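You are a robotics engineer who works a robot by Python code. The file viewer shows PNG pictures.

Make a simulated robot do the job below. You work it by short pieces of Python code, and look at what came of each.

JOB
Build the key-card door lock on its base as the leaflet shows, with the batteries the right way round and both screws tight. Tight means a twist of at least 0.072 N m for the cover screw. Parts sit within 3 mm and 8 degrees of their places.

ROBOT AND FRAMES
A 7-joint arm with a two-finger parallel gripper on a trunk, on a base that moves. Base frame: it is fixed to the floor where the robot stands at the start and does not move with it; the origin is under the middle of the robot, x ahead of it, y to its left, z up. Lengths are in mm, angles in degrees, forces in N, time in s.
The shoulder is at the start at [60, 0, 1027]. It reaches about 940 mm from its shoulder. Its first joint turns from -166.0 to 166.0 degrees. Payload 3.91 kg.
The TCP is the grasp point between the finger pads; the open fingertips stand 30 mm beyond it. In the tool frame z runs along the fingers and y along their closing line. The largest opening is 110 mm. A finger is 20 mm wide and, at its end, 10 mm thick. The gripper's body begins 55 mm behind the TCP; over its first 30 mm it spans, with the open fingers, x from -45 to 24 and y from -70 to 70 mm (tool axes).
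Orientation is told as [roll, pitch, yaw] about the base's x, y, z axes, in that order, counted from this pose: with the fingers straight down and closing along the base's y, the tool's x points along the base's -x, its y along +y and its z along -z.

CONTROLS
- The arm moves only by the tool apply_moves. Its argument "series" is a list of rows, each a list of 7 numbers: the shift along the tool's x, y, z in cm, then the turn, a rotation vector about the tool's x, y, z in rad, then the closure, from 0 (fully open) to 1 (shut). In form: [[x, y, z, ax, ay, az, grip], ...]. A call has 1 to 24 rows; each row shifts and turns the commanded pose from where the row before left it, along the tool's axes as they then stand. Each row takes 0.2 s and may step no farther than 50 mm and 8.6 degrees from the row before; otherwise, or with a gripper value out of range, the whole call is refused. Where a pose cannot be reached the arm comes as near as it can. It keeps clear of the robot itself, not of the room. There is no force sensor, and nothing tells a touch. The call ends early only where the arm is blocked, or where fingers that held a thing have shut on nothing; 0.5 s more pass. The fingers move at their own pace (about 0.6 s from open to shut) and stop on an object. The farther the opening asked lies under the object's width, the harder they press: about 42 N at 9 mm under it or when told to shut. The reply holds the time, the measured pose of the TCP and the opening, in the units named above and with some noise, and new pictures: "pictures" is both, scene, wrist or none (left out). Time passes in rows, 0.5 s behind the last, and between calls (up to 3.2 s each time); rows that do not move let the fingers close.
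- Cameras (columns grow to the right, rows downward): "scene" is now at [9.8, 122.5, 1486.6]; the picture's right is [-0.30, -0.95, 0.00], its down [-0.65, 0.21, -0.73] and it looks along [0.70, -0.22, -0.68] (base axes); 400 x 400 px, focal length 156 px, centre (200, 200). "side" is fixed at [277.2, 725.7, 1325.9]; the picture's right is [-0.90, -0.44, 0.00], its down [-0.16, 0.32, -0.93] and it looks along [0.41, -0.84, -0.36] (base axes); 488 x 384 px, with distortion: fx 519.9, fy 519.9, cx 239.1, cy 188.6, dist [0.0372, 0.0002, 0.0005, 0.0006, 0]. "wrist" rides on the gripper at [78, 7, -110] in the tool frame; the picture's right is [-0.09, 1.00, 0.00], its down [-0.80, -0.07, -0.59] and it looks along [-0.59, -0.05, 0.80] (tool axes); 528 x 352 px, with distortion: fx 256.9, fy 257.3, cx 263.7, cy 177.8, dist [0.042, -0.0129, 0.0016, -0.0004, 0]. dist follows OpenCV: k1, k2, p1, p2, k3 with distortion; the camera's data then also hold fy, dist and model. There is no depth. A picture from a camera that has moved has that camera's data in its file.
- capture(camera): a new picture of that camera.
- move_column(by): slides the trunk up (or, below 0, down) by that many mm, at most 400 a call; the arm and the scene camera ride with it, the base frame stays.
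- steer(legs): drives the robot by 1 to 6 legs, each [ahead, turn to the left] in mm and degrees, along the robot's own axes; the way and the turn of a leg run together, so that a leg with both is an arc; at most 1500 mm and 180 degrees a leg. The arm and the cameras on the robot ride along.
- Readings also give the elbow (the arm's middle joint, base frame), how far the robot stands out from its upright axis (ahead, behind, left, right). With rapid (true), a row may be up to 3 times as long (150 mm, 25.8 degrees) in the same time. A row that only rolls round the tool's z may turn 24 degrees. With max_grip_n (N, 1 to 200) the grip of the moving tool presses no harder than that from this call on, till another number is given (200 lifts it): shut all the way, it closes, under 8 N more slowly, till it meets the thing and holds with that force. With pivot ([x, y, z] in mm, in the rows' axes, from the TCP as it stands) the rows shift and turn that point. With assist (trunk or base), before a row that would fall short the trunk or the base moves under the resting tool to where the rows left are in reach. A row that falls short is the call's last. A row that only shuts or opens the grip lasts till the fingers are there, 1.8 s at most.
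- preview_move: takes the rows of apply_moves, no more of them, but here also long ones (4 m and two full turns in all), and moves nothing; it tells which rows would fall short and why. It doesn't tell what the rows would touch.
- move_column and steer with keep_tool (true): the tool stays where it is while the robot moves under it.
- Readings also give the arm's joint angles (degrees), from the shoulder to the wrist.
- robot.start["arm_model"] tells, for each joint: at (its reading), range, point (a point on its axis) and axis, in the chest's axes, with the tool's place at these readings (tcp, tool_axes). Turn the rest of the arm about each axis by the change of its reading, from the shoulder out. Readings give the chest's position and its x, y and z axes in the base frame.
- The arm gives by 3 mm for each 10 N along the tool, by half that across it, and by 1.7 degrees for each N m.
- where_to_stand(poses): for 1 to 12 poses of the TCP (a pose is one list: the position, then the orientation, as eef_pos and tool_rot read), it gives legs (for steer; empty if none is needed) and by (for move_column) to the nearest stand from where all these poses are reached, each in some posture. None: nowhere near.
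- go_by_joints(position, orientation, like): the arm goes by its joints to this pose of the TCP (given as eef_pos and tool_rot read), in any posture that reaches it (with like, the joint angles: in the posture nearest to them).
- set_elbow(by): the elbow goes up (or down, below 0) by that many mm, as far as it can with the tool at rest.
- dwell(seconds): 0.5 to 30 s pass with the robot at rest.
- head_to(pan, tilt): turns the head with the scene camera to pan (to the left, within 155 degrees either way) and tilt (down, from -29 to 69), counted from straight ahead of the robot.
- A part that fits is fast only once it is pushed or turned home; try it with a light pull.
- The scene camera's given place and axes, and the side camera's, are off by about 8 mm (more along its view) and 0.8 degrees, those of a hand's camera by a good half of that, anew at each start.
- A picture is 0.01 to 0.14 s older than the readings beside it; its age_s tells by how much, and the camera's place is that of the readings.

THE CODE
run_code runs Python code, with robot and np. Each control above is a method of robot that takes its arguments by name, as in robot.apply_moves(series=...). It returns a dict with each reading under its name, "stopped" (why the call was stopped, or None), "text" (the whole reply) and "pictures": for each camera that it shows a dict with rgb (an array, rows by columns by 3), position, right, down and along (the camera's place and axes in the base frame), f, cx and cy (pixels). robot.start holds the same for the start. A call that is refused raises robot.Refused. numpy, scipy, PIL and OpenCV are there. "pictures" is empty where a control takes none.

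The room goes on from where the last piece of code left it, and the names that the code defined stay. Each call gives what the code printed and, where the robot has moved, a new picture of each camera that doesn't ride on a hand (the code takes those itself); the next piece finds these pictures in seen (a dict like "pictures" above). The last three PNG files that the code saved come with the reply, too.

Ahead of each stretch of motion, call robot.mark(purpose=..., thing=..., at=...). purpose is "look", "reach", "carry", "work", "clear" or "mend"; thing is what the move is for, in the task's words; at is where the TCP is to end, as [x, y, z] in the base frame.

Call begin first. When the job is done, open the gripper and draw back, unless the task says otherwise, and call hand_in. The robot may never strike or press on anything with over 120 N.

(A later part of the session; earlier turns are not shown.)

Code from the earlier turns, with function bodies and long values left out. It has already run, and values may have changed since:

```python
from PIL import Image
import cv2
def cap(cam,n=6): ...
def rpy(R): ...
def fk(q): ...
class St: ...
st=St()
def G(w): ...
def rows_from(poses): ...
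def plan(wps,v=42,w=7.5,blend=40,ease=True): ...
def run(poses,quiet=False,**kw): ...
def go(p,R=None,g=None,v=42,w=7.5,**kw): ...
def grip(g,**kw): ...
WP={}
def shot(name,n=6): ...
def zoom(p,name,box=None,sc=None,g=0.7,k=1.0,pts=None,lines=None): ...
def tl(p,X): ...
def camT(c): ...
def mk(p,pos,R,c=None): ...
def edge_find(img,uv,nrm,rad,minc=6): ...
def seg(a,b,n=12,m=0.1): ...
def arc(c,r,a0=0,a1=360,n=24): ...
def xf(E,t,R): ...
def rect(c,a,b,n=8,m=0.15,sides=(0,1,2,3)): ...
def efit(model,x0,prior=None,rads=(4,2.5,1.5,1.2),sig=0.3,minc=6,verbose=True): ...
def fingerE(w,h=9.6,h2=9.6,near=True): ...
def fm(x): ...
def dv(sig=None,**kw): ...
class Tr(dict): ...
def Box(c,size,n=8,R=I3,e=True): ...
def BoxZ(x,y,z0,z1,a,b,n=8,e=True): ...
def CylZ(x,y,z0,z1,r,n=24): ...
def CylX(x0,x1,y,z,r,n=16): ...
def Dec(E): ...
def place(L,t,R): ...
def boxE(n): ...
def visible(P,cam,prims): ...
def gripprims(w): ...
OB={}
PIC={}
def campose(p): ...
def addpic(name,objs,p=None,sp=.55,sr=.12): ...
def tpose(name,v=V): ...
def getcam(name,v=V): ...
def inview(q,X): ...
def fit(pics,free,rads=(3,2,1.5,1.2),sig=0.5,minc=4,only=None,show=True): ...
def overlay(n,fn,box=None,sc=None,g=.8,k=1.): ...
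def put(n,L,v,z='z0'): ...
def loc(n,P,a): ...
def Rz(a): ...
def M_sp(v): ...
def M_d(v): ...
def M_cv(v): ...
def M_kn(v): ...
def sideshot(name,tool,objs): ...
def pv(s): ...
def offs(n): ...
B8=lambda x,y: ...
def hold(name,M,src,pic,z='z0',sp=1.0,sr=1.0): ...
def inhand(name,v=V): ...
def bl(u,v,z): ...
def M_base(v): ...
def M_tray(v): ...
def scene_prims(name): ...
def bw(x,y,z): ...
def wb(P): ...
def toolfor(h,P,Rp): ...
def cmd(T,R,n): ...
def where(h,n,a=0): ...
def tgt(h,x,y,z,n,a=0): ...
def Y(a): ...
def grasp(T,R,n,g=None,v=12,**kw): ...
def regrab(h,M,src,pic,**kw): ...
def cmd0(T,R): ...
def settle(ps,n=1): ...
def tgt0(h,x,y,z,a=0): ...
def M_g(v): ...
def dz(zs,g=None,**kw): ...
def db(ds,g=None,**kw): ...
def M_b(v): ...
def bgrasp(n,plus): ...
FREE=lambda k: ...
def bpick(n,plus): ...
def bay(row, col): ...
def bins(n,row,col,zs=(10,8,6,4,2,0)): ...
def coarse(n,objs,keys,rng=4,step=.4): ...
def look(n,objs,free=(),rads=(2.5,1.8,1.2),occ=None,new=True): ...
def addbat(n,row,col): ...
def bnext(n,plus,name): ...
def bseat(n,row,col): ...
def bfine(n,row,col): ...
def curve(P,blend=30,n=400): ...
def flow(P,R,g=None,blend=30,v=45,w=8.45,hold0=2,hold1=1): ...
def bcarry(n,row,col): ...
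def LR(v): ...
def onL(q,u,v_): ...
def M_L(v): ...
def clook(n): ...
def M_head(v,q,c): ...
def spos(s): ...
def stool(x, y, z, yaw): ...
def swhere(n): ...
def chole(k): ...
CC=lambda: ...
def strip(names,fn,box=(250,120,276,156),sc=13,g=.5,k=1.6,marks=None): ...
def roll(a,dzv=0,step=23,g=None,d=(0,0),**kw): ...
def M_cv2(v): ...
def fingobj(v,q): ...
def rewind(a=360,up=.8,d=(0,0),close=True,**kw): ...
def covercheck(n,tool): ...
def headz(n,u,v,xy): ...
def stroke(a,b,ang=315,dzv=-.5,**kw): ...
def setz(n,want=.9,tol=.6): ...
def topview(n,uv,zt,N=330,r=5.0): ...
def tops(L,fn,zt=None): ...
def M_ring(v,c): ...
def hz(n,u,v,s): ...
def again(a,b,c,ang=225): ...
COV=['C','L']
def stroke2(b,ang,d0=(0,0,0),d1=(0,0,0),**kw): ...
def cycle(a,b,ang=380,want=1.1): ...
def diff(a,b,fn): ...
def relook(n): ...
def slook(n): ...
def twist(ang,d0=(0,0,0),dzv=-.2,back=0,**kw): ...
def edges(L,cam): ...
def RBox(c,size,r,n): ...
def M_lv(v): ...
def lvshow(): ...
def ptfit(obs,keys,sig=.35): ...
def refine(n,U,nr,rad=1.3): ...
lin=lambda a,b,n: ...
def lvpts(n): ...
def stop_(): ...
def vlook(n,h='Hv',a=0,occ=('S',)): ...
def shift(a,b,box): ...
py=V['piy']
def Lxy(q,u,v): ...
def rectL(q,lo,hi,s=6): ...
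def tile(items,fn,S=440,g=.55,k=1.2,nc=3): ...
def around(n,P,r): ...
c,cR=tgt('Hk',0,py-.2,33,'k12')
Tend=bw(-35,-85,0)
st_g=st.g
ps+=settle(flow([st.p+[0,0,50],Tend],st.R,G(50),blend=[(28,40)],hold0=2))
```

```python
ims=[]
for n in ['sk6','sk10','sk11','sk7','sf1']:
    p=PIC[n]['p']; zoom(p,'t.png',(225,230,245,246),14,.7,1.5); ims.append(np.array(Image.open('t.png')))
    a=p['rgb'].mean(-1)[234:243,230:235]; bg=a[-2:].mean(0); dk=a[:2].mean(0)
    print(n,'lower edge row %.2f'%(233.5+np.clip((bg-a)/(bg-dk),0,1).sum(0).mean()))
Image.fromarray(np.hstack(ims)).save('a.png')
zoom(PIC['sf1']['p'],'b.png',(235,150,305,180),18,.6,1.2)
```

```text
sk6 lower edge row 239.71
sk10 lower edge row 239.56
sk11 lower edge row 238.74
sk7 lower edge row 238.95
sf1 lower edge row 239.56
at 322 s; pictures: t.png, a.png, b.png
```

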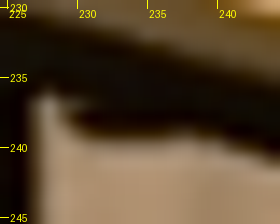

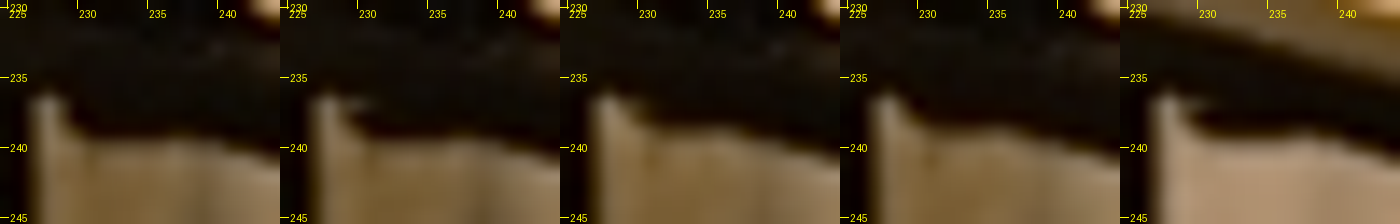

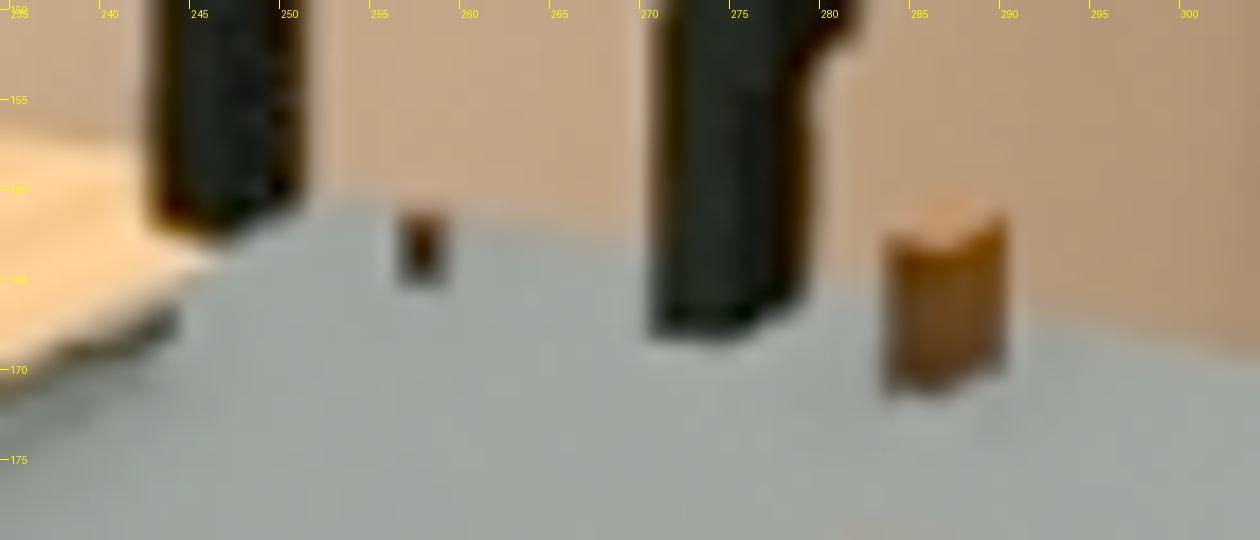

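Request:
hand_in()

```text
Handed in.
```

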